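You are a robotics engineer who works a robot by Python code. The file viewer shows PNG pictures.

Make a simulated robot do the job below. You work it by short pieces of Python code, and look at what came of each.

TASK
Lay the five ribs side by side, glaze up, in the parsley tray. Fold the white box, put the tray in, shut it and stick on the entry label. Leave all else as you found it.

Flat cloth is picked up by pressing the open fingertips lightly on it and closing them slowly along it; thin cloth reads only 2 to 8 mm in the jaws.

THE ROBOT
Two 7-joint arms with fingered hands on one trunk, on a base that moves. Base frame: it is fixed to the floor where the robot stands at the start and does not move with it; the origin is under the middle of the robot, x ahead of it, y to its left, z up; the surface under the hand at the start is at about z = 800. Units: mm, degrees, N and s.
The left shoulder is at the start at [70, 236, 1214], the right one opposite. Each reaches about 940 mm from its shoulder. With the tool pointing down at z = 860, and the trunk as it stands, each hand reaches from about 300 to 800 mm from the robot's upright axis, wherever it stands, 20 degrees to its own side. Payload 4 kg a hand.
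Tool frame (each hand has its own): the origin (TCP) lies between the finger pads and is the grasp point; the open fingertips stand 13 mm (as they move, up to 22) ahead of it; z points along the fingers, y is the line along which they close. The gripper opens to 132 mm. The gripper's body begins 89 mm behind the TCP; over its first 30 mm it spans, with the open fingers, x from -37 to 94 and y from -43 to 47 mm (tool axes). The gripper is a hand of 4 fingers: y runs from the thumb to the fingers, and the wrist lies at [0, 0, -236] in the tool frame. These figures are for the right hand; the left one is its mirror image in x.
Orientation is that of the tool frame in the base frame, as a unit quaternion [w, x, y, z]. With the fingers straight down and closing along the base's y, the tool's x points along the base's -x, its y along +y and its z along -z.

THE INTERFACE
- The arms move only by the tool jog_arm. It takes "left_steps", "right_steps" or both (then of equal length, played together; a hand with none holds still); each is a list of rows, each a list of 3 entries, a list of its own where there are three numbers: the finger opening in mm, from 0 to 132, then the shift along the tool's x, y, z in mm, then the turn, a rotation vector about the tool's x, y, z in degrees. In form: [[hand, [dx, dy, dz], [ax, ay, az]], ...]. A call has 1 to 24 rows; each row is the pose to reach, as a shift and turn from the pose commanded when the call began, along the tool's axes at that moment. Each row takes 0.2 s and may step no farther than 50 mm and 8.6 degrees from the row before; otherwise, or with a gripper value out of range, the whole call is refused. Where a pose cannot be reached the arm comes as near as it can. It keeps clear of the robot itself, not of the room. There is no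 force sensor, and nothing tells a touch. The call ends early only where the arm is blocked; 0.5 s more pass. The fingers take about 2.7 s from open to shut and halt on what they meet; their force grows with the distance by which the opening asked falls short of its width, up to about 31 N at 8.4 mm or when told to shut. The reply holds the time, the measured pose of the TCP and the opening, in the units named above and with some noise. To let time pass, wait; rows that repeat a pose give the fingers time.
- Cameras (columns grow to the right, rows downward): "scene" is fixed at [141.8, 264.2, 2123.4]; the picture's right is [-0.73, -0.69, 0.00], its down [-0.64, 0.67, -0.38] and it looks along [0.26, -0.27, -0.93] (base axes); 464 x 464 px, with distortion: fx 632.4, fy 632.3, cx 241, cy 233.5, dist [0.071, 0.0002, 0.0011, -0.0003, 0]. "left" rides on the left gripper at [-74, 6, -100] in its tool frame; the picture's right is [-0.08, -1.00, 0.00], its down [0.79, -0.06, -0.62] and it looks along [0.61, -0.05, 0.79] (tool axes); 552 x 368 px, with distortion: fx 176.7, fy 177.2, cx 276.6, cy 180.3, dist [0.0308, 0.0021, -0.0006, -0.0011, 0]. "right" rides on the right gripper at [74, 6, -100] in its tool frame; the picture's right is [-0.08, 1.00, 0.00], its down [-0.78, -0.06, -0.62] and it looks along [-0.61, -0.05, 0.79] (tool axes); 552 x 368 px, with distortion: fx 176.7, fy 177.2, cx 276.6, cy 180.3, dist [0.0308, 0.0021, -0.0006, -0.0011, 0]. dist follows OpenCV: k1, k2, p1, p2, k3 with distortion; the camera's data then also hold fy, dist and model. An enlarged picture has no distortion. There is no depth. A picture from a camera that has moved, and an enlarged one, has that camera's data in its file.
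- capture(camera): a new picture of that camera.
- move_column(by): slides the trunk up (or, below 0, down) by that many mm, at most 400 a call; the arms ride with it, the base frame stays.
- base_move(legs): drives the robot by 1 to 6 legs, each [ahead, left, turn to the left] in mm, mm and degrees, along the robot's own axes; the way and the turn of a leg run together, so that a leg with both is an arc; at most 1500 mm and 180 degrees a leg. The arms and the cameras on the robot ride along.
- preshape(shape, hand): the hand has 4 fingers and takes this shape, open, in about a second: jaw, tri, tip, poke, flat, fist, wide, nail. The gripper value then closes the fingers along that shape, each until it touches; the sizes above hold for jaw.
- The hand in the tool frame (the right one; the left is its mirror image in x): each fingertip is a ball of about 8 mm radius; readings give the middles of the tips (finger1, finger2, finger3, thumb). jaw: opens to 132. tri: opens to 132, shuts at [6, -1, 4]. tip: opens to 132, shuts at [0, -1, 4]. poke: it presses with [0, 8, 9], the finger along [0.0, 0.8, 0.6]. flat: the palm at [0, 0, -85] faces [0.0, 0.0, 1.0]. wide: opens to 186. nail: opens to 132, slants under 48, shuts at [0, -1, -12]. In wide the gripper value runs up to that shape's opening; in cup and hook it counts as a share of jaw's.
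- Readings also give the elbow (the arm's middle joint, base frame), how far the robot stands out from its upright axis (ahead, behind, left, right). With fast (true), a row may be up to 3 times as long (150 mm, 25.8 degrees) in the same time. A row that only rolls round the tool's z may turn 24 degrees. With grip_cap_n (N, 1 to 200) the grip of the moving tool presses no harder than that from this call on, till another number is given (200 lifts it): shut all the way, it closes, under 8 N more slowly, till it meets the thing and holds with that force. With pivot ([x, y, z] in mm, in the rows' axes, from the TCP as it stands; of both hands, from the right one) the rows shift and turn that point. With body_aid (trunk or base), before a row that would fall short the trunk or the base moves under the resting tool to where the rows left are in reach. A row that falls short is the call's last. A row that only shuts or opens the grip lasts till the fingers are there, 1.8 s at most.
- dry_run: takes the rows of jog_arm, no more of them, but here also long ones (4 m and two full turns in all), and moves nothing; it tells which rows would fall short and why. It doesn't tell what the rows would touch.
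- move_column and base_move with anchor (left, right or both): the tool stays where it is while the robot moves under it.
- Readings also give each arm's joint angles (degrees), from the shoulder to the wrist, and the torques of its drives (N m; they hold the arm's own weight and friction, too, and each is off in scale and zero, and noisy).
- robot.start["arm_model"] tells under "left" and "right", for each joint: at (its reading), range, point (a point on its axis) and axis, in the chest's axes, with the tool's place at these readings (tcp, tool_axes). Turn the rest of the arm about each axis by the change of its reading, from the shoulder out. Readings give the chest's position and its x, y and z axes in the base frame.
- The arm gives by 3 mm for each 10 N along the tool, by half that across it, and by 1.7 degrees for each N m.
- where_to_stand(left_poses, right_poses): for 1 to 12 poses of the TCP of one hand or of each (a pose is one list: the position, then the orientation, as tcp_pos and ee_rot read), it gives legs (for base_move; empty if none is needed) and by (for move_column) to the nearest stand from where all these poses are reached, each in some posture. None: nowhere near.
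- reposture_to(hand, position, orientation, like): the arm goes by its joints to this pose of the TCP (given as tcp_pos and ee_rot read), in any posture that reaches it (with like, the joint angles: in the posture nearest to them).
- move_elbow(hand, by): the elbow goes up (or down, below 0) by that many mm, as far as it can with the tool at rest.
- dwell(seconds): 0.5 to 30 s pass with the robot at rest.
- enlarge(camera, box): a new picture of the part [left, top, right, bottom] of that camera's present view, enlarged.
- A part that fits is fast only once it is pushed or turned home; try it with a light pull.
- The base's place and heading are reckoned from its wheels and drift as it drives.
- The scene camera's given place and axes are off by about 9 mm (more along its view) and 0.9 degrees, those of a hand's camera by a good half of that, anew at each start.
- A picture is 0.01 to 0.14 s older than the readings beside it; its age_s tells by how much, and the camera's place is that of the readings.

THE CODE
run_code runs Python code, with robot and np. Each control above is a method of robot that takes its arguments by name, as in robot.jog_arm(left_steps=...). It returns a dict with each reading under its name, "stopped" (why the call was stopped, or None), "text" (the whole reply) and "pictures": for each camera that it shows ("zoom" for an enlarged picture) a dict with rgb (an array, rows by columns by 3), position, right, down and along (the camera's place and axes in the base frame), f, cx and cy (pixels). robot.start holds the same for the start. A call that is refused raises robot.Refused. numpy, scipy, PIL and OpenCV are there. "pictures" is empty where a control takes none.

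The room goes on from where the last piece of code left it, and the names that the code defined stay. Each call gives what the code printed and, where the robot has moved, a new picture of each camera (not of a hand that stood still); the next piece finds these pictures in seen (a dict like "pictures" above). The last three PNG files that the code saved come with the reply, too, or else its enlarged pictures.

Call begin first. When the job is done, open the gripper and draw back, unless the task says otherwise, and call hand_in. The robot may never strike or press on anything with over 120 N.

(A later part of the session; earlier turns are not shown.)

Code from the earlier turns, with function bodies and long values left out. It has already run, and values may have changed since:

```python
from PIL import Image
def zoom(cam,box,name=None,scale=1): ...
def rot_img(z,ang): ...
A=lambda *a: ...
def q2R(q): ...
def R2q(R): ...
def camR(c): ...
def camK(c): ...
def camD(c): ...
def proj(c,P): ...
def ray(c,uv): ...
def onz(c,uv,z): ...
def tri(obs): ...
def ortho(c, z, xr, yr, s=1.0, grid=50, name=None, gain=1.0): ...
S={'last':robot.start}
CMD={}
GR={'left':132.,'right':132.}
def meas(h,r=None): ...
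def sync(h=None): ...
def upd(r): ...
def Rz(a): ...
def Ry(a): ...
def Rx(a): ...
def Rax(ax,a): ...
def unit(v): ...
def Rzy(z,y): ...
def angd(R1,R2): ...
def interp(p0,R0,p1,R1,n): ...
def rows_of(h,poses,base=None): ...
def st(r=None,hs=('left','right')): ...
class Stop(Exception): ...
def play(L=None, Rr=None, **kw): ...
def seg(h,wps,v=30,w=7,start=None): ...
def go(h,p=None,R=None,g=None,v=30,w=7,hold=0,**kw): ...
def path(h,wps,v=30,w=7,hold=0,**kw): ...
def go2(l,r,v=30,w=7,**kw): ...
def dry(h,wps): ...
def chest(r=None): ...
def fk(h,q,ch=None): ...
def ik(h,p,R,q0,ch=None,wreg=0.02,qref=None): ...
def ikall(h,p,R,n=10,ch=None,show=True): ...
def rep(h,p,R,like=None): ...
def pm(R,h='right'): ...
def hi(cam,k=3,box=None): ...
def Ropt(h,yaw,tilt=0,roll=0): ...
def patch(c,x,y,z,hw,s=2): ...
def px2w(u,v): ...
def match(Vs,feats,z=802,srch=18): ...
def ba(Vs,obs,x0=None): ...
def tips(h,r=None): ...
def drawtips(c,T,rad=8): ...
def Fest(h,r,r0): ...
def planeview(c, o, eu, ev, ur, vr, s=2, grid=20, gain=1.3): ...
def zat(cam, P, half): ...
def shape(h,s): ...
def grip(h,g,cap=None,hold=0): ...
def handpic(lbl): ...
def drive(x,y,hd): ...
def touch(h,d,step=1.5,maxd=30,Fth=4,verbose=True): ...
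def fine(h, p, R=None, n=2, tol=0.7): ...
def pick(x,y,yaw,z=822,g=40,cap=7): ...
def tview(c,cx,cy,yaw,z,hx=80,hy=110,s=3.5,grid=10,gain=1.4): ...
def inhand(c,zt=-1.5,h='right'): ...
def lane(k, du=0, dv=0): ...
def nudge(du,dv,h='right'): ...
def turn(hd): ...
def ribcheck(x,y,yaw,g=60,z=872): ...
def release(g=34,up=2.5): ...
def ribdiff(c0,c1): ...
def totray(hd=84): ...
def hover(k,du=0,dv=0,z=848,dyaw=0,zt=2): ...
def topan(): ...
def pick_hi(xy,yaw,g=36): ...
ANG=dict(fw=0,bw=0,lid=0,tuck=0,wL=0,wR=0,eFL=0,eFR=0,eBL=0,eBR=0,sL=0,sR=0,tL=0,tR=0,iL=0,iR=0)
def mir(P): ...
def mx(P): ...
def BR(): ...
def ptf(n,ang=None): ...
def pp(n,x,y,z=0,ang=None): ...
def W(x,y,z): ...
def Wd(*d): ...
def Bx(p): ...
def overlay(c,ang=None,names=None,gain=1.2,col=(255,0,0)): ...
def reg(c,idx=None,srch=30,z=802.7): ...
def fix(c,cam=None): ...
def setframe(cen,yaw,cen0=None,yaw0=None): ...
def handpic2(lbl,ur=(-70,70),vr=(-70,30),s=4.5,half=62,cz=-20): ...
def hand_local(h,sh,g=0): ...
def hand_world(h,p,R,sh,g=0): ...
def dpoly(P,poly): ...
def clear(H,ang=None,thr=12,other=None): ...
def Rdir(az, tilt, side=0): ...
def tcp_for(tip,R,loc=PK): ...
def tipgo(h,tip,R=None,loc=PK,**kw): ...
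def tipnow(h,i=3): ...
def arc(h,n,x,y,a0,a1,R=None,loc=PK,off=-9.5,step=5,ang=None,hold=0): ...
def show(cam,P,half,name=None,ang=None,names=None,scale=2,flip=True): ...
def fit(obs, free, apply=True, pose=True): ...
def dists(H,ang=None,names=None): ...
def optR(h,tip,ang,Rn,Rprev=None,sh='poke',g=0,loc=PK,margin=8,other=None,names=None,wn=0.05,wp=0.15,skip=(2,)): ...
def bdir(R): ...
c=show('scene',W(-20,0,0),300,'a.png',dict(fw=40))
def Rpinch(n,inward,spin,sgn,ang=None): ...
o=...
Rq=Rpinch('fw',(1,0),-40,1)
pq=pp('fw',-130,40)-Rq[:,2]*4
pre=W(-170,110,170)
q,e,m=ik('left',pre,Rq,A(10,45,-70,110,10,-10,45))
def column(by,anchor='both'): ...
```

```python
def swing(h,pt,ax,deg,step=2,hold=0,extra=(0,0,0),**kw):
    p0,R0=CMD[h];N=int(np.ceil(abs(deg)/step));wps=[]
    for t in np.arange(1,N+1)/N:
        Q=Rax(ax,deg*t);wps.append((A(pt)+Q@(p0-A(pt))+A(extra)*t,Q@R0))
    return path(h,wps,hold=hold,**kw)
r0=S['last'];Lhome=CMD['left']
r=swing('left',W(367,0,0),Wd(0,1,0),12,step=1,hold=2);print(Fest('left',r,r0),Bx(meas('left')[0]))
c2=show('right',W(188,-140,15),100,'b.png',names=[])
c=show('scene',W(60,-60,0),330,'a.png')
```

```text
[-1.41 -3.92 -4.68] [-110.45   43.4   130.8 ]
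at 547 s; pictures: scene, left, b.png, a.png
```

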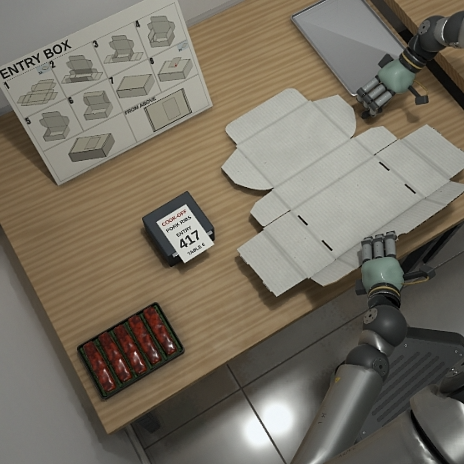

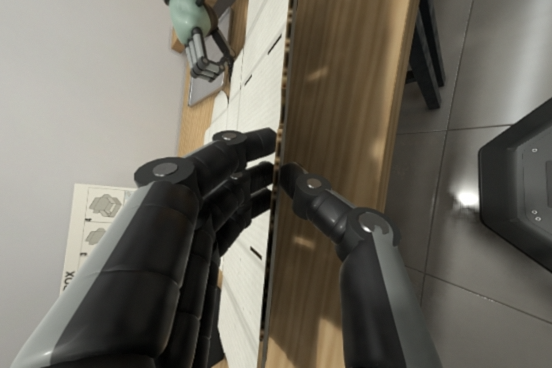

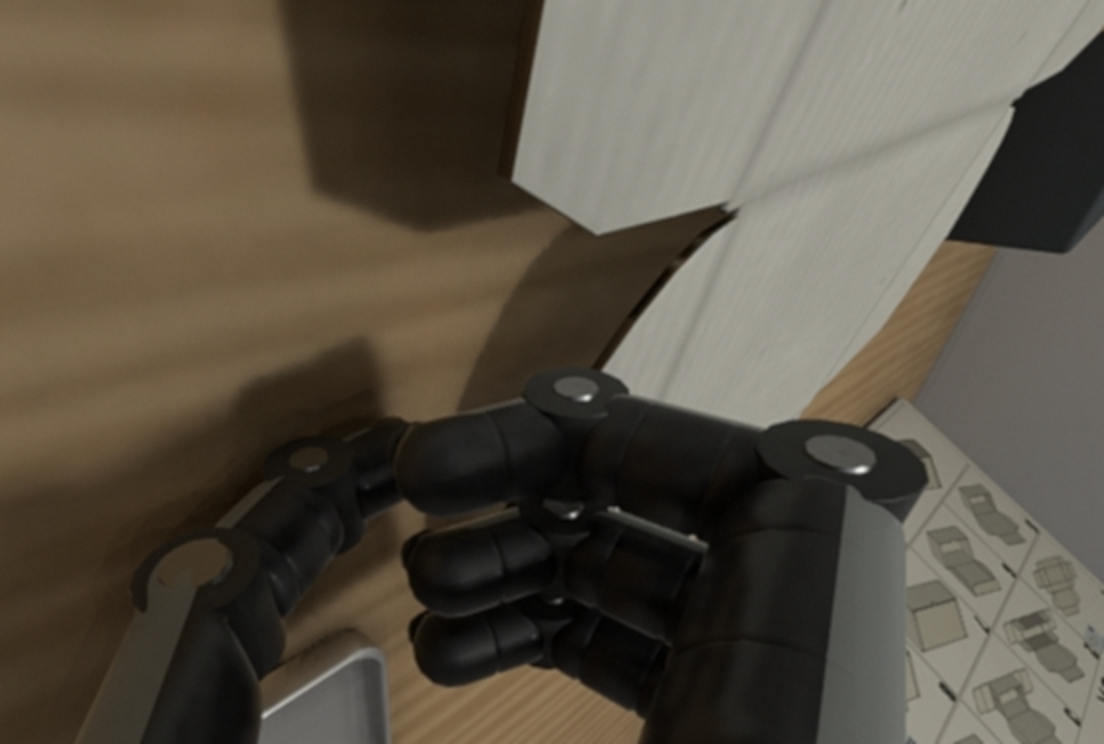

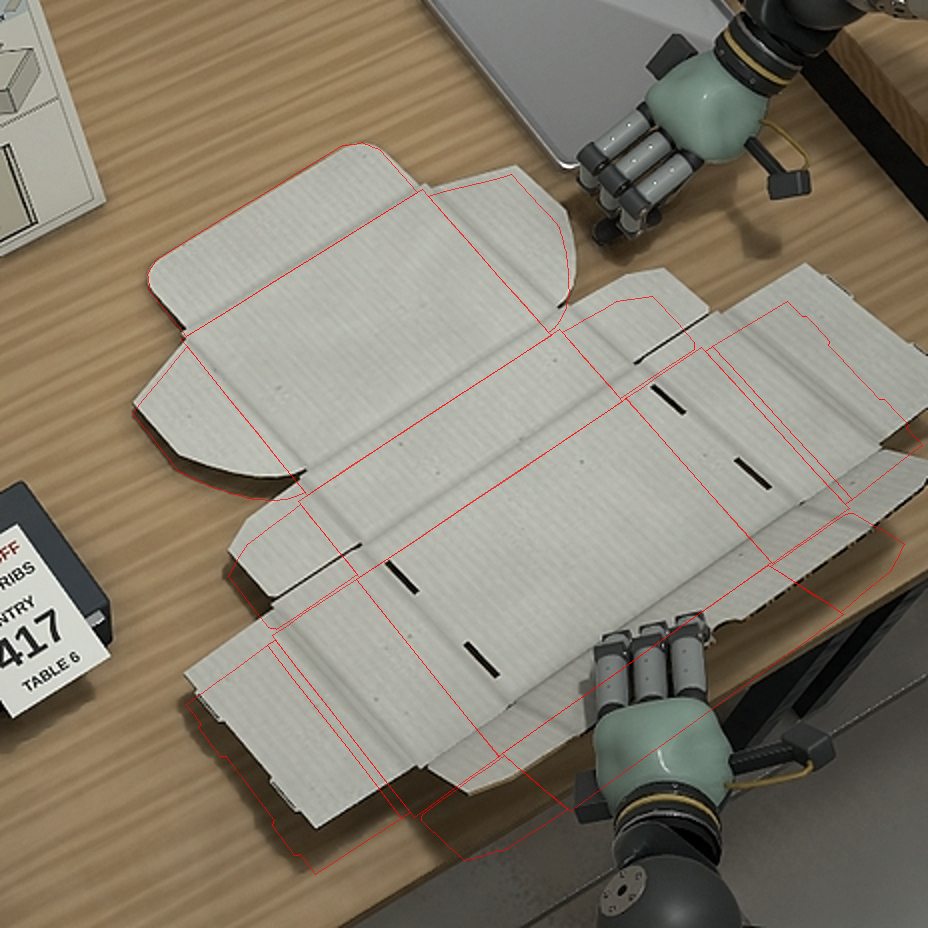

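```python
X,e=tri([(c2,(730,212)),(c,(561,305))]);print(Bx(X),e)
X,e=tri([(c2,(598,234)),(c,(631,272))]);print(Bx(X),e)
```

```text
[ 153.23 -114.74   35.51] [0.052735431091989526, 0.052735431091769966]
[ 144.68 -170.83   39.76] [0.967467538875276, 0.967467538875225]
at 547 s; pictures: none, as the robot has not moved
```

```python
tipgo('right',W(187,-175,12),v=6);tipgo('right',W(185,-137,12),v=6,hold=1);print(Bx(tipnow('right')))
r=swing('left',W(367,0,0),Wd(0,1,0),-11.7,step=1,hold=1)
grip('left',24,hold=3);go('left',CMD['left'][0]-CMD['left'][1][:,2]*50,v=10)
c2=show('right',W(188,-140,15),100,'b.png',names=[])
c=show('scene',W(60,-60,0),330,'a.png')
```

```text
[ 183.51 -141.62   11.19]
at 557 s; pictures: scene, right, left, b.png, a.png
```

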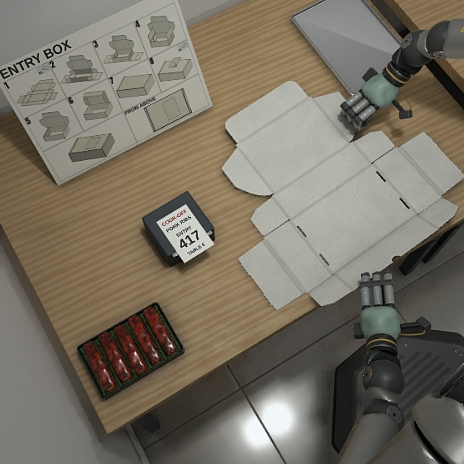

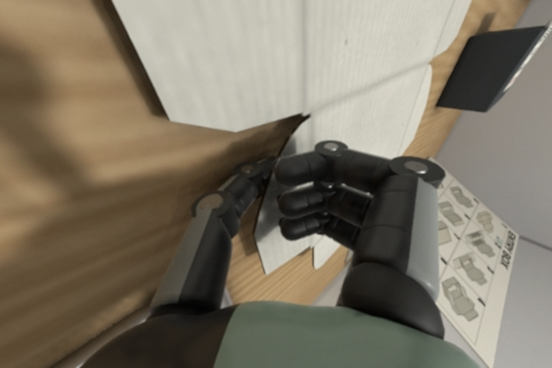

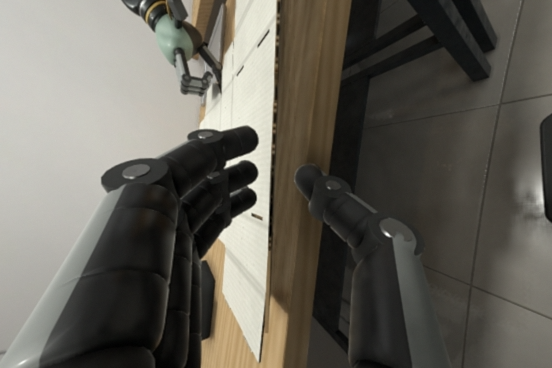

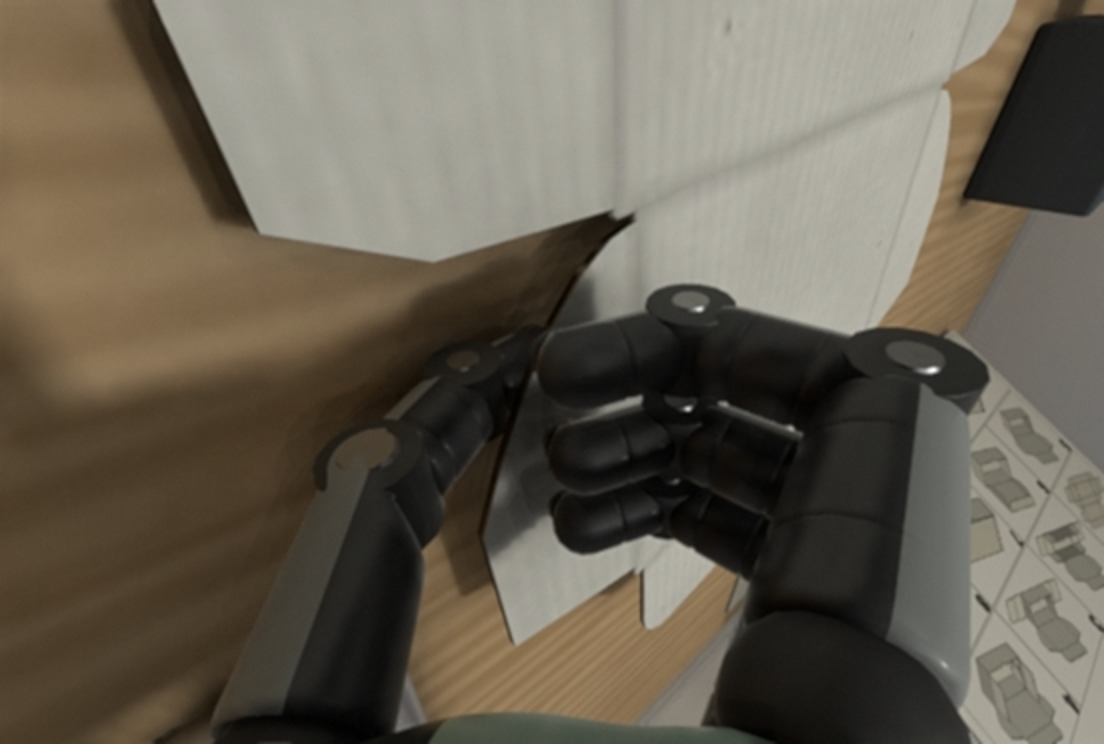

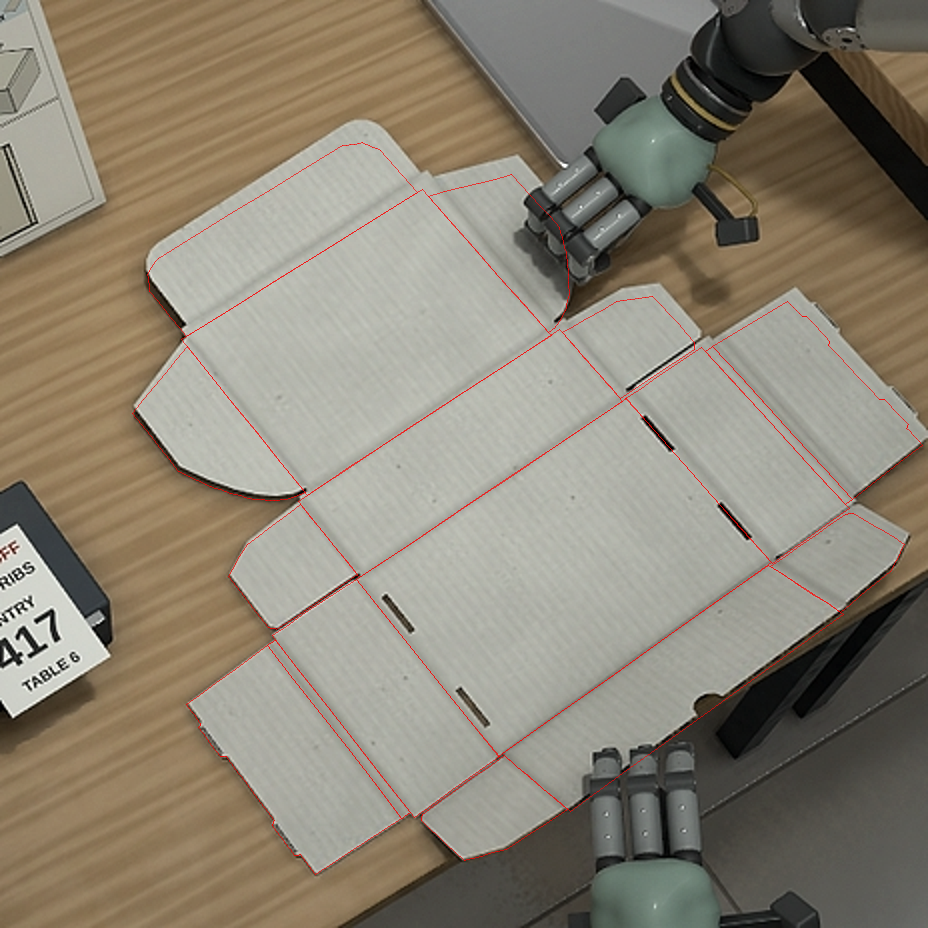

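```python
FL=A(0,15,15)
best=[]
for az in (-20,-35,-50):
  for t in (50,58):
    for X in (0,-15):
        R=Rdir(az,t);Hh=hand_world('left',tcp_for(W(X,-70,10),R,FL),R,'flat')
        print(az,t,X,clear(Hh,dict(bw=126,lid=12,wR=15),thr=14))
Rhold=Rdir(-35,55);phold=tcp_for(W(-10,-70,10),Rhold,FL);Hh=hand_world('left',phold,Rhold,'flat')
print(ik('left',phold,Rhold,S['last']['left_joint angles']))
Rprev=CMD['right'][1];PLAN=[]
for a in (10,15,25,35,45,55,65,75,85,95,105,115,125):
    ang=dict(bw=a,lid=min(a/3,8),wR=min(a/2,12))
    tip=pp('wR',184,-141,-9.5,ang)
    Rn=ptf('lid',ang)[0];zn=unit(Wd(0.15,0.93,-0.33)) if a>30 else unit(Wd(0.1,0.75,-0.65))
    Rn=Rzy(zn,Rn[:,2])
    R=optR('right',tip,ang,Rn,Rprev,other=Hh,wn=0.15,wp=0.15);Rprev=R;PLAN.append((a,tip,R))
    print(a,Bx(tip),bdir(R),clear(hand_world('right',tcp_for(tip,R),R,'poke'),ang,other=Hh,thr=6))
print(dry('right',[(tcp_for(t,R),R) for a,t,R in PLAN])[:300])
```

```text
-20 50 0 base/ftip:5 base/ttip:11 fw/palm:13 table/ftip:7
-20 50 -15 base/ftip:5 base/ttip:11 fw/thumb:9 fw/palm:6 table/ftip:7
-20 58 0 base/ftip:5 base/ttip:10 base/thumb:11 fw/thumb:1 fw/palm:-5 fw/wrist:12 table/ftip:7
-20 58 -15 base/ftip:5 base/ttip:10 base/thumb:11 fw/thumb:-6 fw/palm:-12 fw/wrist:14 table/ftip:7
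-35 50 0 base/ftip:5 base/ttip:11 tuck/wrist:7 table/ftip:7
-35 50 -15 base/ftip:5 base/ttip:11 fw/palm:11 table/ftip:7
-35 58 0 base/ftip:5 base/ttip:10 base/thumb:11 fw/thumb:8 fw/palm:1 table/ftip:7
-35 58 -15 base/ftip:5 base/ttip:10 base/thumb:11 fw/thumb:0 fw/palm:-6 fw/wrist:12 table/ftip:7
-50 50 0 base/ftip:5 base/ttip:11 lid/finger:10 lid/palm:2 lid/wrist:0 tuck/wrist:-17 wL/wrist:11 table/ftip:7
-50 50 -15 base/ftip:5 base/ttip:11 lid/palm:12 tuck/wrist:-7 table/ftip:7
-50 58 0 base/ftip:5 base/ttip:10 base/thumb:11 fw/palm:11 tuck/wrist:13 table/ftip:7
-50 58 -15 base/ftip:5 base/ttip:10 base/thumb:11 fw/thumb:10 fw/palm:3 table/ftip:7
(array([  6.8 ,  26.14, -64.79, 107.91,  15.74, -38.65,  21.38]), np.float64(0.000833394593664313), 36.088861850762996)
10 [ 183.57 -141.71   14.73] z=[ 0.12  0.63 -0.77] y=[-0.05  0.78  0.63] wR/ttip:0 wR/thumb:4 table/thumb:4 hands cam-ftip:154
15 [ 181.37 -141.98   26.12] z=[ 0.24  0.71 -0.66] y=[-0.3   0.7   0.65] wR/ttip:0 hands finger-ftip:151
25 [ 173.42 -142.31   47.36] z=[ 0.34  0.7  -0.63] y=[-0.52  0.7   0.49] wR/ttip:0 hands finger-ftip:139
35 [ 163.95 -142.31   63.14] z=[ 0.45  0.73 -0.52] y=[-0.63  0.67  0.39] wR/ttip:0 hands finger-ftip:128
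45 [ 151.88 -142.31   77.04] z=[ 0.52  0.74 -0.43] y=[-0.71  0.65  0.26] wR/ttip:0 hands finger-ftip:118
55 [ 137.58 -142.31   88.62] z=[ 0.58  0.74 -0.34] y=[-0.76  0.64  0.12] wR/ttip:0 hands finger-ftip:106
65 [ 121.48 -142.31   97.55] z=[ 0.62  0.75 -0.25] y=[-0.78  0.63 -0.04] wR/ttip:0 hands finger-ftip:95
75 [ 104.08 -142.31  103.55] z=[ 0.64  0.76 -0.14] y=[-0.77  0.61 -0.19] wR/ttip:0 hands finger-ftip:84
85 [  85.9  -142.31  106.44] z=[ 0.64  0.77 -0.03] y=[-0.73  0.59 -0.34] wR/ttip:0 hands finger-ftip:74
95 [  67.5  -142.31  106.12] z=[0.62 0.78 0.07] y=[-0.66  0.57 -0.49] wR/ttip:0 hands finger-ftip:65
105 [  49.43 -142.31  102.61] z=[0.57 0.81 0.15] y=[-0.56  0.52 -0.65] wR/ftip:6 wR/ttip:0 TABLE2:25 hands finger-ftip:61
115 [  32.24 -142.31   96.02] z=[0.52 0.84 0.16] y=[-0.42  0.41 -0.81] wR/ftip:5 wR/ttip:0 TABLE2:16 hands finger-ftip:60
125 [  16.46 -142.31   86.55] z=[0.41 0.9  0.13] y=[-0.17  0.21 -0.96] wR/ftip:5 wR/ttip:0 TABLE2:2 hands finger-ftip:61
every row is in reach
right fingertips at the last pose, as now bent (base frame): [[326.0, -523.0, 870.0], [307.0, -511.0, 875.0], [288.0, -499.0, 881.0], [329.0, -484.0, 890.0]]
at 557 s; pictures: scene
```

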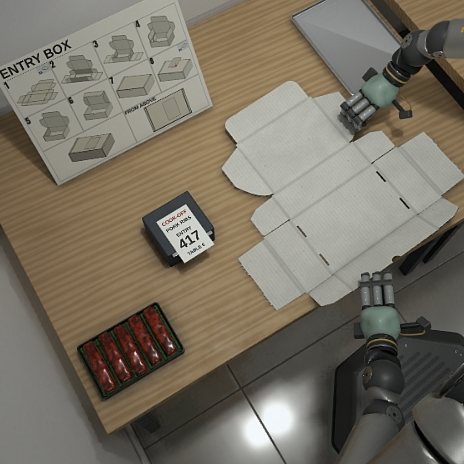

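```python
go('left',CMD['left'][0]+A(0,0,70));grip('left',100,cap=200,hold=2)
shape('left','flat');upd(robot.dwell(seconds=1.5));print(S['last']['left_fingertips'],GR)
GR['left']=0.
Rhold=Rdir(-30,50)
T=A(S['last']['left_fingertips']);i=np.argmin((T@Rhold.T)[:,2]);FL=A(0,*T[i][1:]);print(FL)
go('left',tcp_for(W(-8,-70,60),Rhold,FL),Rhold);print(S['last']['left_fingertips']);go('left',tcp_for(W(-8,-70,20),Rhold,FL),v=8)
print(touch('left',(0,0,-1),step=2,maxd=30,Fth=16));print([Bx(t) for t in tips('left')]);st()
c=show('scene',W(60,-60,0),330,'a.png',dict(bw=8))
```

```text
[[-23.2, 9.1, 14.2], [-0.3, 32.8, 16.5], [23.8, 10.0, 14.3], [-0.6, 19.2, 2.1]] {'left': 0.0, 'right': 0.0}
[ 0.   9.1 14.2]
[[-23.2, 9.1, 14.2], [-0.3, 32.8, 16.5], [22.8, 8.9, 14.1], [0.1, 18.9, 2.3]]
2 [ 305.2 -394.9  823.2] lag 2.4 [0.45 0.77 0.45]
4 [ 306.3 -395.2  821.2] lag 2.4 [0.17 0.75 1.09]
6 [ 306.5 -395.3  818.7] lag 1.9 [-0.3   0.96  1.9 ]
8 [ 306.9 -395.3  817.6] lag 2.8 [ 0.63 -0.81 -0.18]
10 [ 305.9 -395.   815.1] lag 2.3 [-0.59  0.79  2.37]
12 [ 305.8 -395.1  812.7] lag 1.9 [-0.35  0.93  3.92]
14 [ 306.3 -395.1  812.8] lag 4.0 [-0.46 -0.86  5.48]
16 [ 306.3 -396.   811.2] lag 4.4 [0.82 0.54 5.45]
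18 [ 306.2 -396.3  810.4] lag 5.6 [0.97 0.26 5.78]
20 [ 307.  -395.5  808.9] lag 6.1 [-0.74  1.98 11.02]
22 [ 306.9 -395.9  809.7] lag 8.9 [ 0.    3.22 15.4 ]
24 [ 309.5 -396.6  810.8] lag 12.0 [ 0.03  0.76 19.66]
[ 309.5 -396.6  810.8]
[array([-15.36, -90.38,   8.05]), array([  9.56, -78.15,  25.85]), array([  6.5 , -49.43,   8.65]), array([ -6.82, -68.75,  24.74])]
l: p=[ 309.5 -396.6  810.8] err=[ 3.8  -0.85 12.04] aerr=1.6 z=[ 0.6  -0.51 -0.62] y=[ 0.47 -0.4   0.78] open=0.0 q=[ 12.  24. -72. 108.  24. -47.  24.] elb=[ 67.  63. 987.]
r: p=[ 494.6 -514.   815.4] err=[-0.11 -0.4   2.31] aerr=0.5 z=[ 0.12  0.63 -0.77] y=[0.14 0.76 0.64] open=0.0 q=[  79.   27. -126.   52.  -18.   44.   53.] elb=[ 192. -689. 1228.]
t 576.6 base [-132.9, -263.9, -8.2] chest z 1306.7 stopped None
at 577 s; pictures: scene, left, a.png
```

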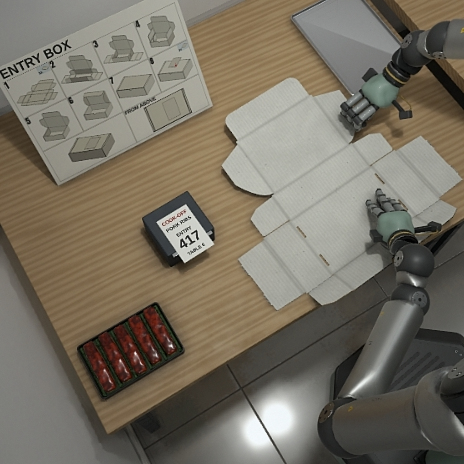

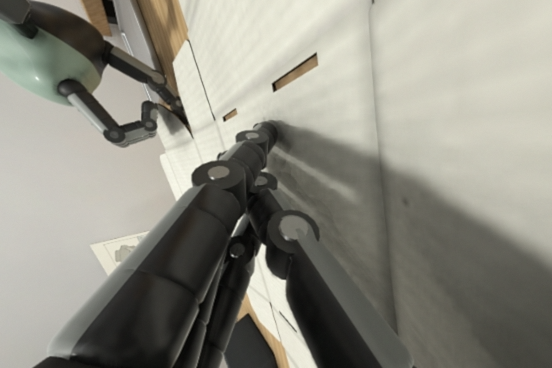

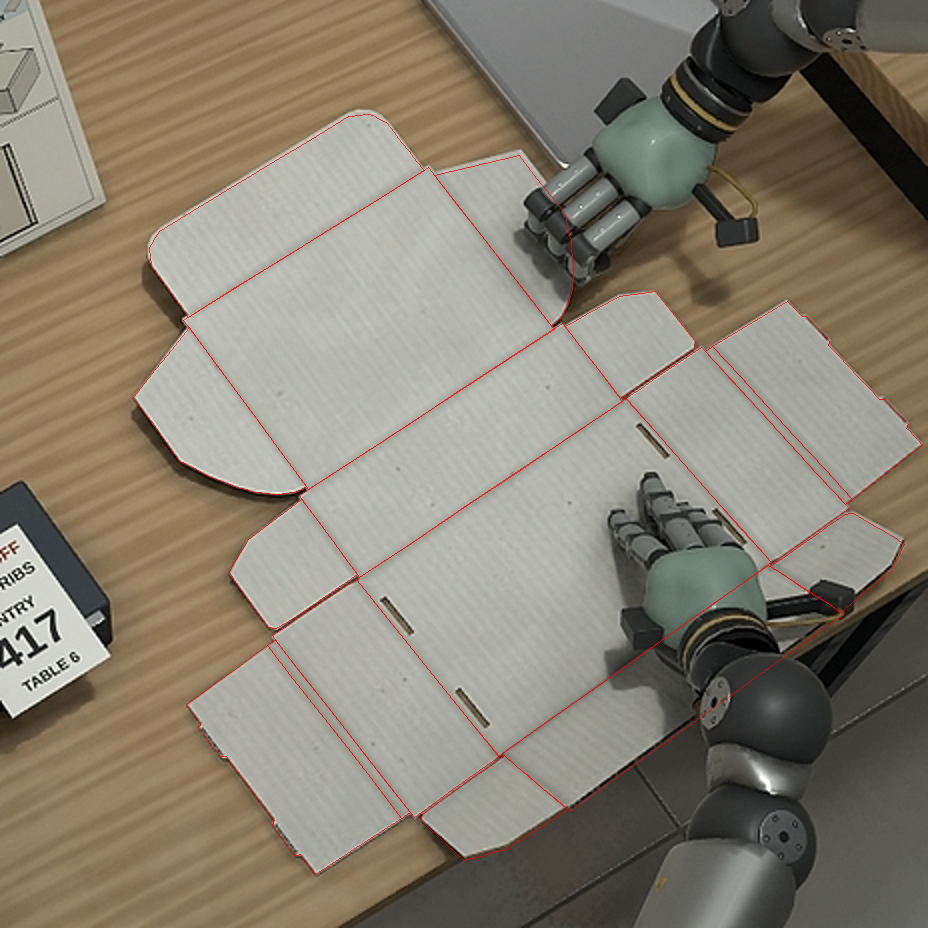

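```python
r0=S['last']
for a,t,R in PLAN[:5]:
    r=tipgo('right',t,R,v=7,w=4,hold=1);print(a,Bx(tipnow('right')),Wd(1,0,0)@Fest('right',r,r0),Fest('right',r,r0),Fest('left',r,r0))
st(hs=['right'])
c=show('scene',W(60,-60,40),330,'a.png',dict(bw=45,lid=8,wR=12))
```

```text
10 [ 184.59 -145.68    9.33] -4.385505664194898 [-4.7  -1.28 -0.04] [-0.92  2.07 -1.79]
15 [ 181.54 -145.34   21.66] 1.0021571376777885 [ 1.01 -0.03 -6.79] [ 0.98 -0.67 -1.48]
25 [ 175.91 -144.47   44.56] 2.6706461841444957 [ 2.46 -1.36 -6.38] [-1.33  2.47  0.36]
35 [ 166.65 -144.83   61.08] 6.0713375720652705 [ 5.97 -1.11 -6.86] [ 0.51  0.41 -1.78]
45 [ 154.51 -145.41   75.91] 12.730291126447865 [ 13.2    1.31 -11.14] [ 0.17 -0.56 -1.98]
r: p=[ 461.7 -513.6  878.7] err=[-0.22 -0.81  0.4 ] aerr=0.4 z=[ 0.65  0.63 -0.43] y=[-0.58  0.77  0.26] open=0.0 q=[  72.   53. -122.   90.   18.   10.   -0.] elb=[  76. -795. 1220.]
t 584.6 base [-132.9, -263.9, -8.2] chest z 1306.7 stopped None
at 585 s; pictures: scene, right, left, a.png
```

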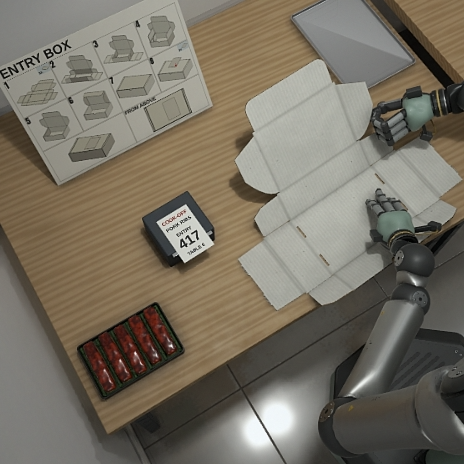

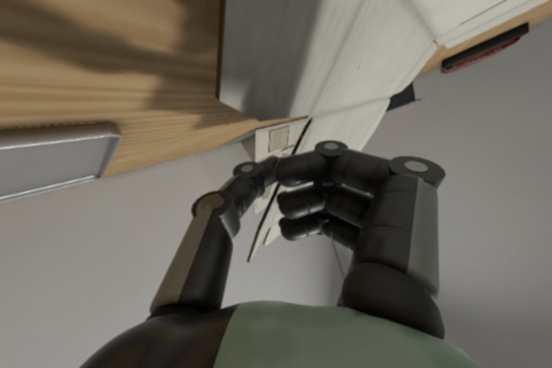

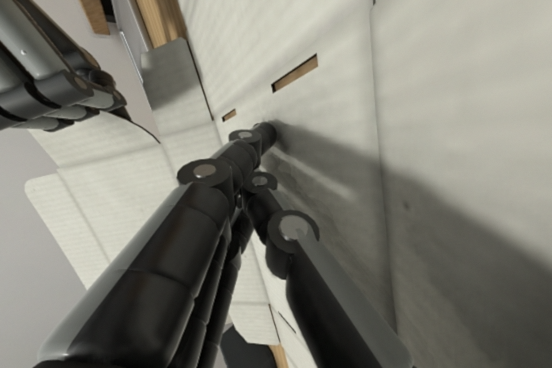

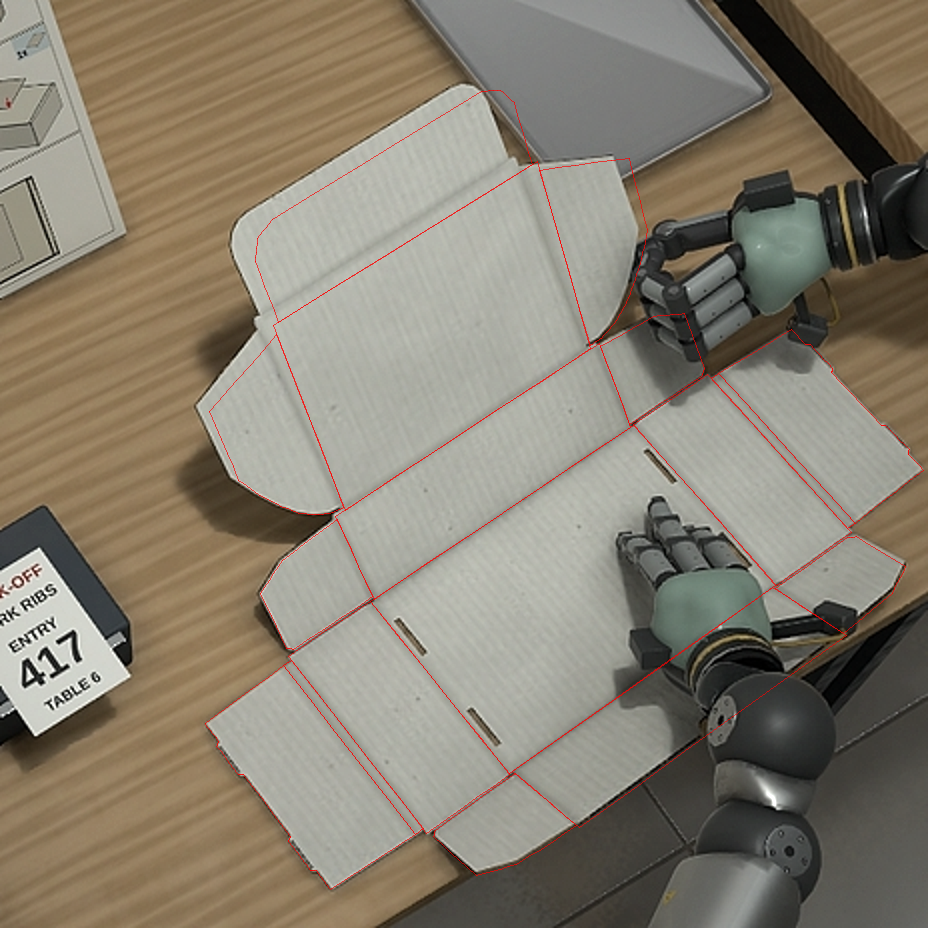

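```python
for a,t,R in PLAN[5:9]:
    r=tipgo('right',t+Wd(0,3,0),R,v=7,w=4);print(a,Bx(tipnow('right')),A(r['right_elbow']))
st(hs=['right'])
c=show('scene',W(60,-60,60),330,'a.png',dict(bw=85,lid=3,wR=12))
```

```text
55 [ 140.9  -143.94   86.84] [  64.3 -800.9 1214. ]
65 [ 124.14 -144.49   96.81] [  53.2 -802.  1201. ]
75 [ 108.53 -144.01  104.5 ] [  42.5 -800.8 1184.8]
85 [  88.55 -143.45  108.85] [  41.8 -792.3 1161.9]
r: p=[ 397.8 -498.5  909.3] err=[ 0.52 -1.02  0.76] aerr=0.3 z=[ 0.77  0.64 -0.03] y=[-0.61  0.72 -0.34] open=0.0 q=[  55.   54. -120.   92.   52.   14.  -43.] elb=[  42. -792. 1162.]
t 589.1 base [-132.9, -263.9, -8.1] chest z 1307.1 stopped None
at 589 s; pictures: scene, right, left, a.png
```

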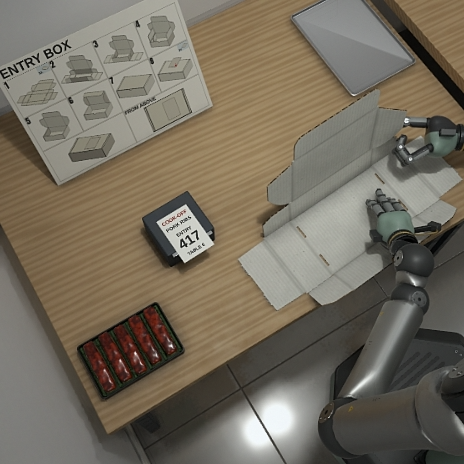

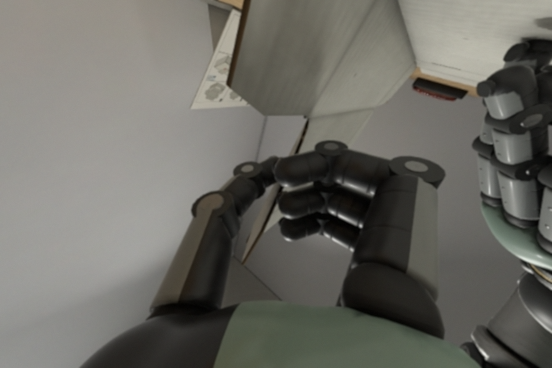

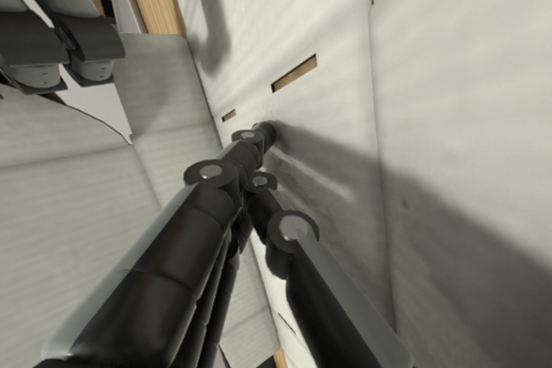

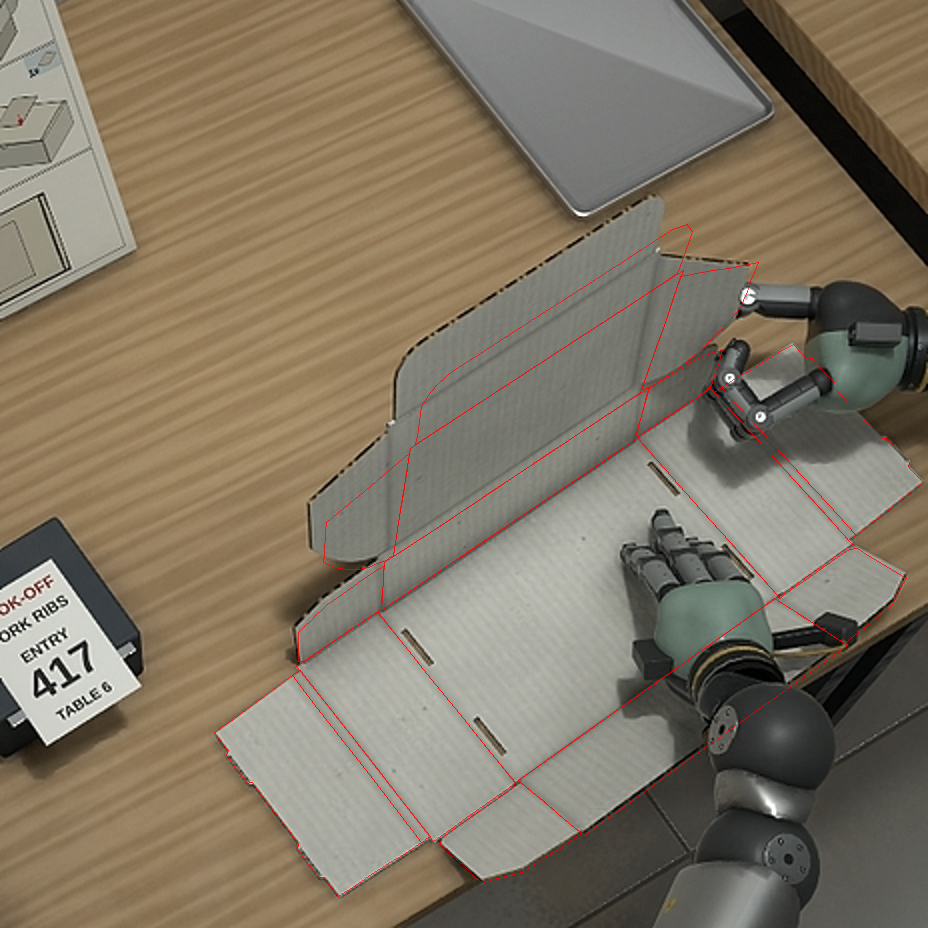

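```python
for a,t,R in PLAN[9:11]:
    r=tipgo('right',t+Wd(0,3,0),R,v=7,w=4);print(a,Bx(tipnow('right')),A(r['right_elbow']))
c1=show('scene',W(60,-60,60),330,'a.png',dict(bw=103,lid=0,wR=12))
for a,t,R in PLAN[9:4:-1]:
    r=tipgo('right',t+Wd(0,3,0),R,v=7,w=4)
c=show('scene',W(60,-60,60),330,'b.png',dict(bw=65,lid=0,wR=3))
```

```text
STOPPED stopped in row 3 (right hand): the arm was blocked; the commanded pose is now the measured one
l: p=[ 309.5 -398.8  813.8] err=[ 3.8  -3.05 15.04] aerr=2.1 z=[ 0.6  -0.52 -0.61] y=[ 0.47 -0.39  0.79] open=126.0 q=[ 12.  24. -72. 108.  24. -47.  24.] elb=[ 66.  65. 988.]
r: p=[ 388.3 -495.7  911.6] err=[ 9.29 -1.67  3.23] aerr=3.5 z=[0.76 0.65 0.03] y=[-0.57  0.69 -0.45] open=0.0 q=[  52.   53. -120.   90.   57.   17.  -49.] elb=[  35. -788. 1154.]
t 590.3 base [-132.9, -263.8, -8.1] chest z 1307.3 stopped stopped in row 3 (right hand): the arm was blocked; the commanded pose is now the measured one
Traceback (most recent call last):
  File "code78", line 3, in <module>
    r=tipgo('right',t+Wd(0,3,0),R,v=7,w=4);print(a,Bx(tipnow('right')),A(r['right_elbow']))
  File "code59", line 4, in tipgo
    return go(h,tcp_for(tip,R,loc),R,**kw)
  File "code4", line 63, in go
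    return play(T,None,**kw) if h=='left' else play(None,T,**kw)
                                               ~~~~^^^^^^^^^^^^^
  File "code4", line 50, in play
    raise Stop(r['stopped'])
Stop: stopped in row 3 (right hand): the arm was blocked; the commanded pose is now the measured one
at 590 s; pictures: scene, right, left
```

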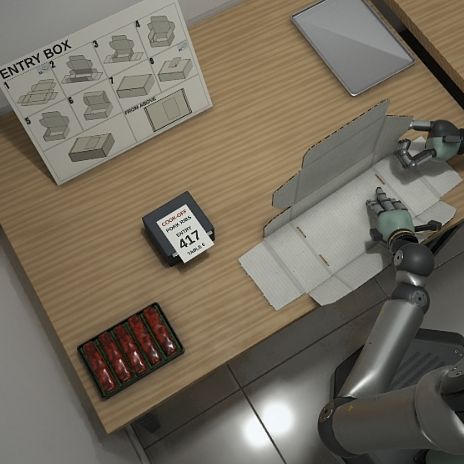

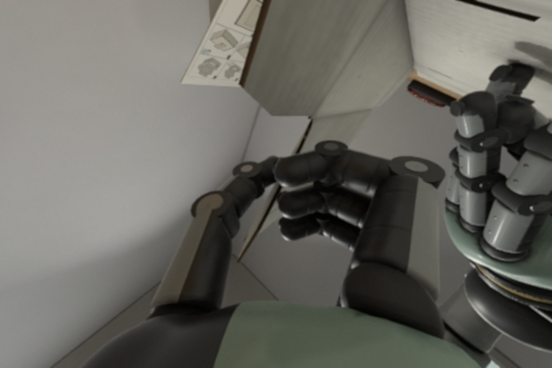

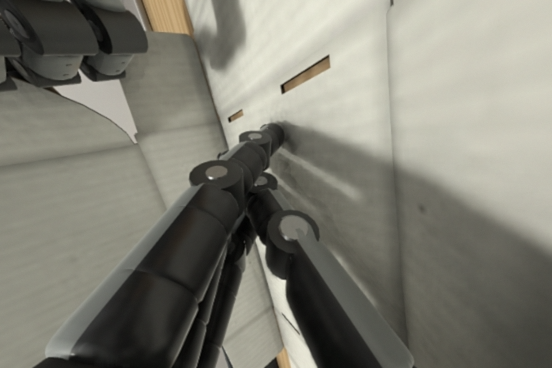

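```python
LOG=[]
def upd(r):
    if 'left_tcp_pos' in r: S['last']=r;LOG.append({k:v for k,v in r.items() if k not in('pictures','text')})
    return r
print(S['last']['text'][:1500])
for h in ('left','right'):
    p,R,pts,ax=fk(h,S['last'][h+'_joint angles']);print(h,pts[3:],p)
print(clear(hand_world('right',*meas('right'),'poke'),dict(bw=90,wR=12),thr=30))
c1=show('scene',W(-10,-200,60),200,'a.png',names=[])
cl=hi('left',2);Image.fromarray(np.rot90(cl['rgb'],-1).copy()).save('b.png')
cr=hi('right',2);Image.fromarray(cr['rgb'][::-1,::-1]).save('c.png')
```

```text
time: 590.3
left_tcp_pos: [309.5, -398.8, 813.8]
left_ee_rot: [0.4, 0.815, 0.378, 0.181]
left_opening: 126.0
left_shape: flat
left_fingertips: [[-23.4, 4.4, 12.9], [-0.2, 32.5, 15.8], [22.5, 4.6, 12.5], [-0.2, 19.9, 1.7]]
left_joint angles: [12.3, 24.5, -71.7, 108.1, 24.1, -46.8, 23.5]
left_joint torques: [2.63, 2.16, 1.5, 3.55, -0.2, -1.12, -0.1]
left_elbow: [65.7, 65.0, 988.4]
right_tcp_pos: [388.3, -495.7, 911.6]
right_ee_rot: [0.714, -0.384, 0.58, 0.087]
right_opening: 0.0
right_shape: poke
right_fingertips: [[23.0, 10.8, -33.2], [-0.4, 11.2, -33.1], [-22.6, 11.1, -32.3], [-0.1, -0.6, 4.3]]
right_joint angles: [52.1, 52.8, -120.1, 89.9, 57.0, 17.2, -48.8]
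right_joint torques: [10.75, 8.73, 5.23, 5.26, 1.12, 0.79, 0.15]
right_elbow: [35.0, -788.4, 1153.7]
right joints allow a turn about the tool's z of: [240.0, -130.0]
trunk travel left (down, up): [-787.0, 153.0]
robot x, y, heading: [-132.9, -263.8, -8.1]
stands out: [571.0, 288.0, 422.0, 577.0]
chest position: [-129.5, -265.3, 1307.3]
chest axes: [[0.9894, -0.1451, -0.0021], [0.1451, 0.9894, 0.0011], [0.002, -0.0014, 1.0]]
stopped in row 3 (right hand): the arm was blocked; the commanded pose is now the measured one
left [[  65.39   62.58  989.55]
 [ 123.19 -210.88  952.47]
 [ 165.22 -276.54  961.24]
 [ 198.3  -304.83  927.62]] [ 307.35 -398.04  816.75]
right [[  34.49 -790.42 1152.65]
 [ 132.92 -682.15  911.66]
 [ 204.13 -649.91  905.58]
 [ 246.07 -614.38  907.5 ]] [ 384.33 -497.12  913.92]
lid/ttip:19 wR/ftip:9 wR/finger:21 wR/ttip:-5 wR/thumb:2 eBR/ftip:17 eBR/finger:22 iR/cam:18 table/cam:20
at 590 s; pictures: a.png, b.png, c.png
```

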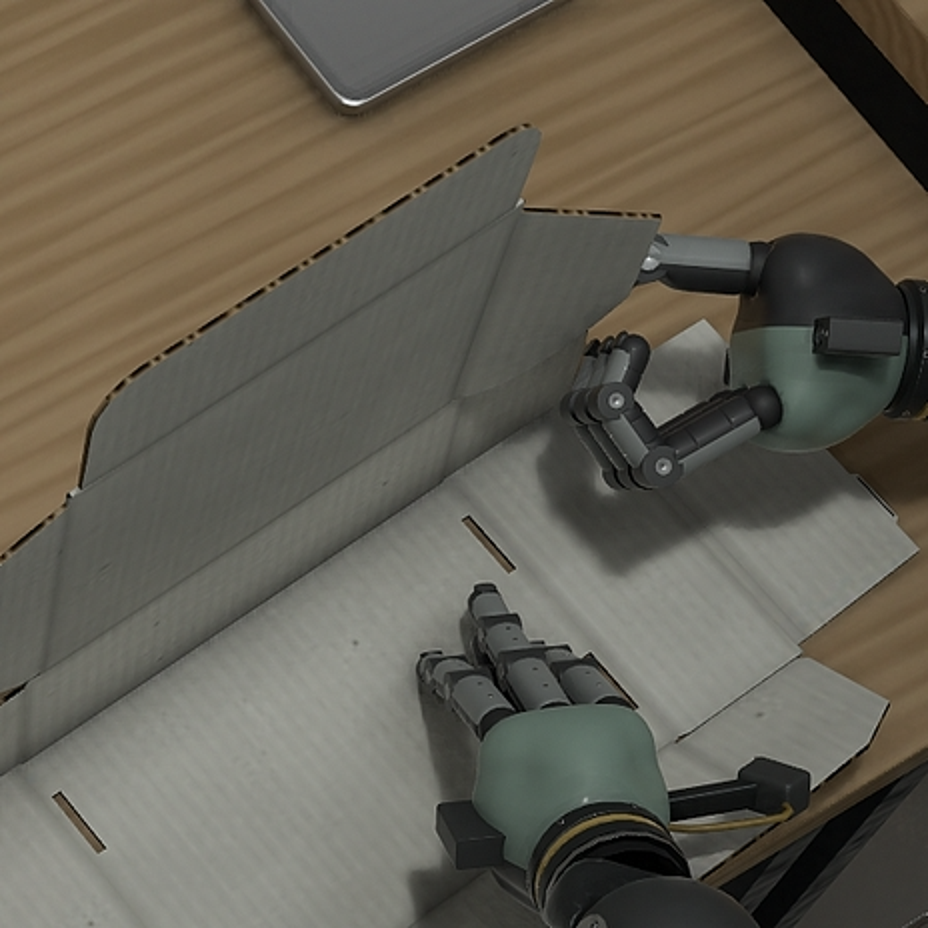

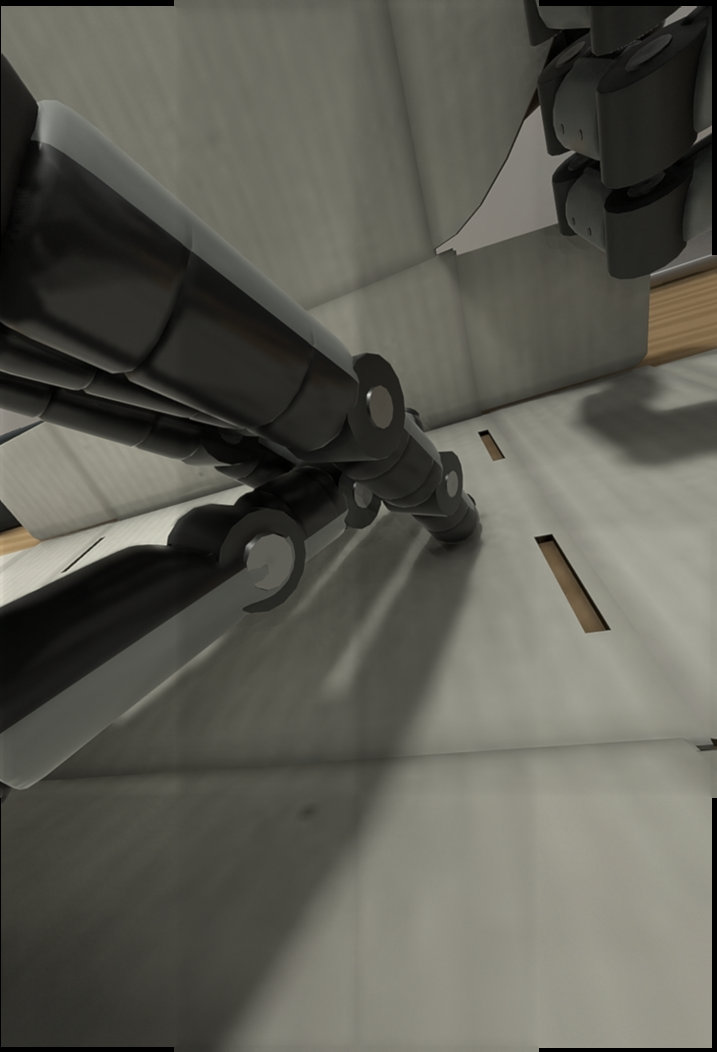

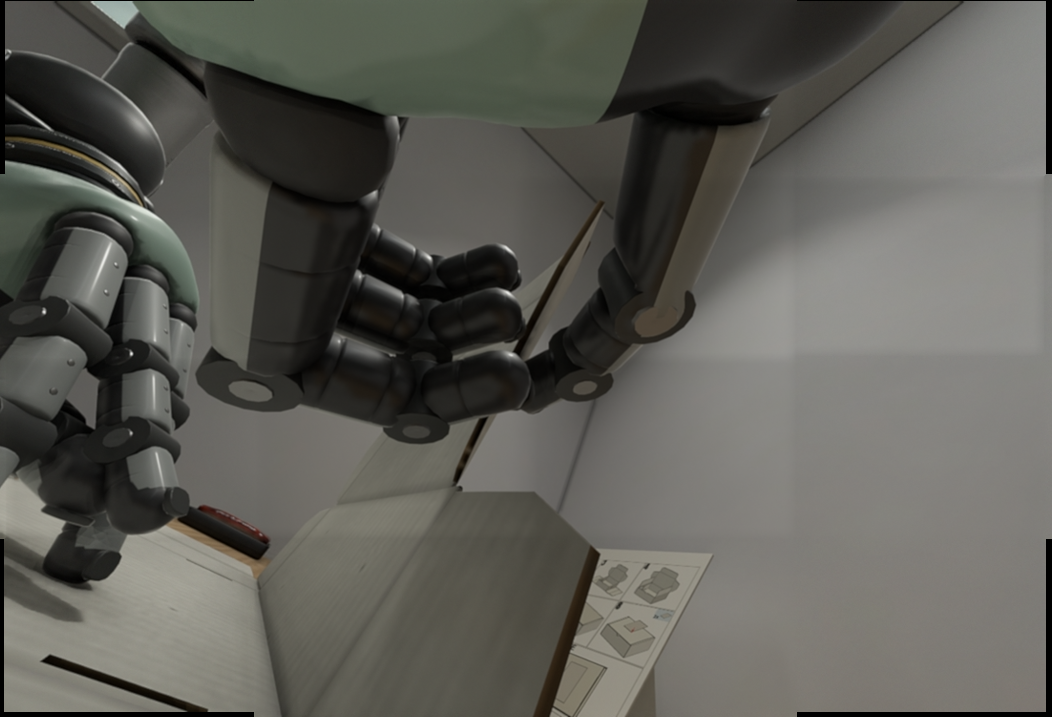

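```python
def play(L=None,Rr=None,**kw):
    n=len(L or Rr)
    for i in range(0,n,24):
        args=dict(kw)
        if L: args['left_steps']=rows_of('left',L[i:i+24])
        if Rr: args['right_steps']=rows_of('right',Rr[i:i+24])
        r=upd(robot.jog_arm(**args))
        for h,T in (('left',L),('right',Rr)):
            if T:
                p,R,g=T[i:i+24][-1]; CMD[h]=(A(p),R); GR[h]=g
        if r['stopped']:
            print('STOPPED',r['stopped']); st(); sync()
            raise Stop(r['stopped'])
    return r
def arm_spheres(h,q,ch=None):
    p,R,pts,ax=fk(h,q,ch);out=[]
    for a,b,r in ((pts[1],pts[3],58),(pts[3],pts[4],52),(pts[4],pts[5],55)):
        for t in np.linspace(0,1,9): out.append((*(a+(b-a)*t),r,5))
    return A(out)
sync();r0=S['last']
r=go('left',CMD['left'][0]+A(0,0,-9),v=3,hold=1);print(Fest('left',r,r0))
for a,t,R in PLAN[8:4:-1]:
    r=tipgo('right',t+Wd(0,3,0),R,v=7,w=4)
st()
c=show('scene',W(60,-60,60),330,'b.png',dict(bw=58,lid=-3,wR=3))
```

```text
[-4.53  4.17  7.03]
l: p=[ 307.8 -398.2  810.2] err=[-1.7  0.6  5.4] aerr=0.5 z=[ 0.6  -0.52 -0.61] y=[ 0.46 -0.39  0.79] open=126.1 q=[ 12.  25. -72. 107.  25. -46.  23.] elb=[ 63.  66. 988.]
r: p=[ 445.2 -506.1  891. ] err=[-3.21  1.07  0.88] aerr=0.2 z=[ 0.7   0.62 -0.34] y=[-0.63  0.77  0.11] open=0.0 q=[  66.   56. -117.   94.   23.    8.  -13.] elb=[  57. -805. 1208.]
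t 595.8 base [-132.9, -263.9, -8.1] chest z 1307.8 stopped None
at 596 s; pictures: scene, right, left, b.png
```

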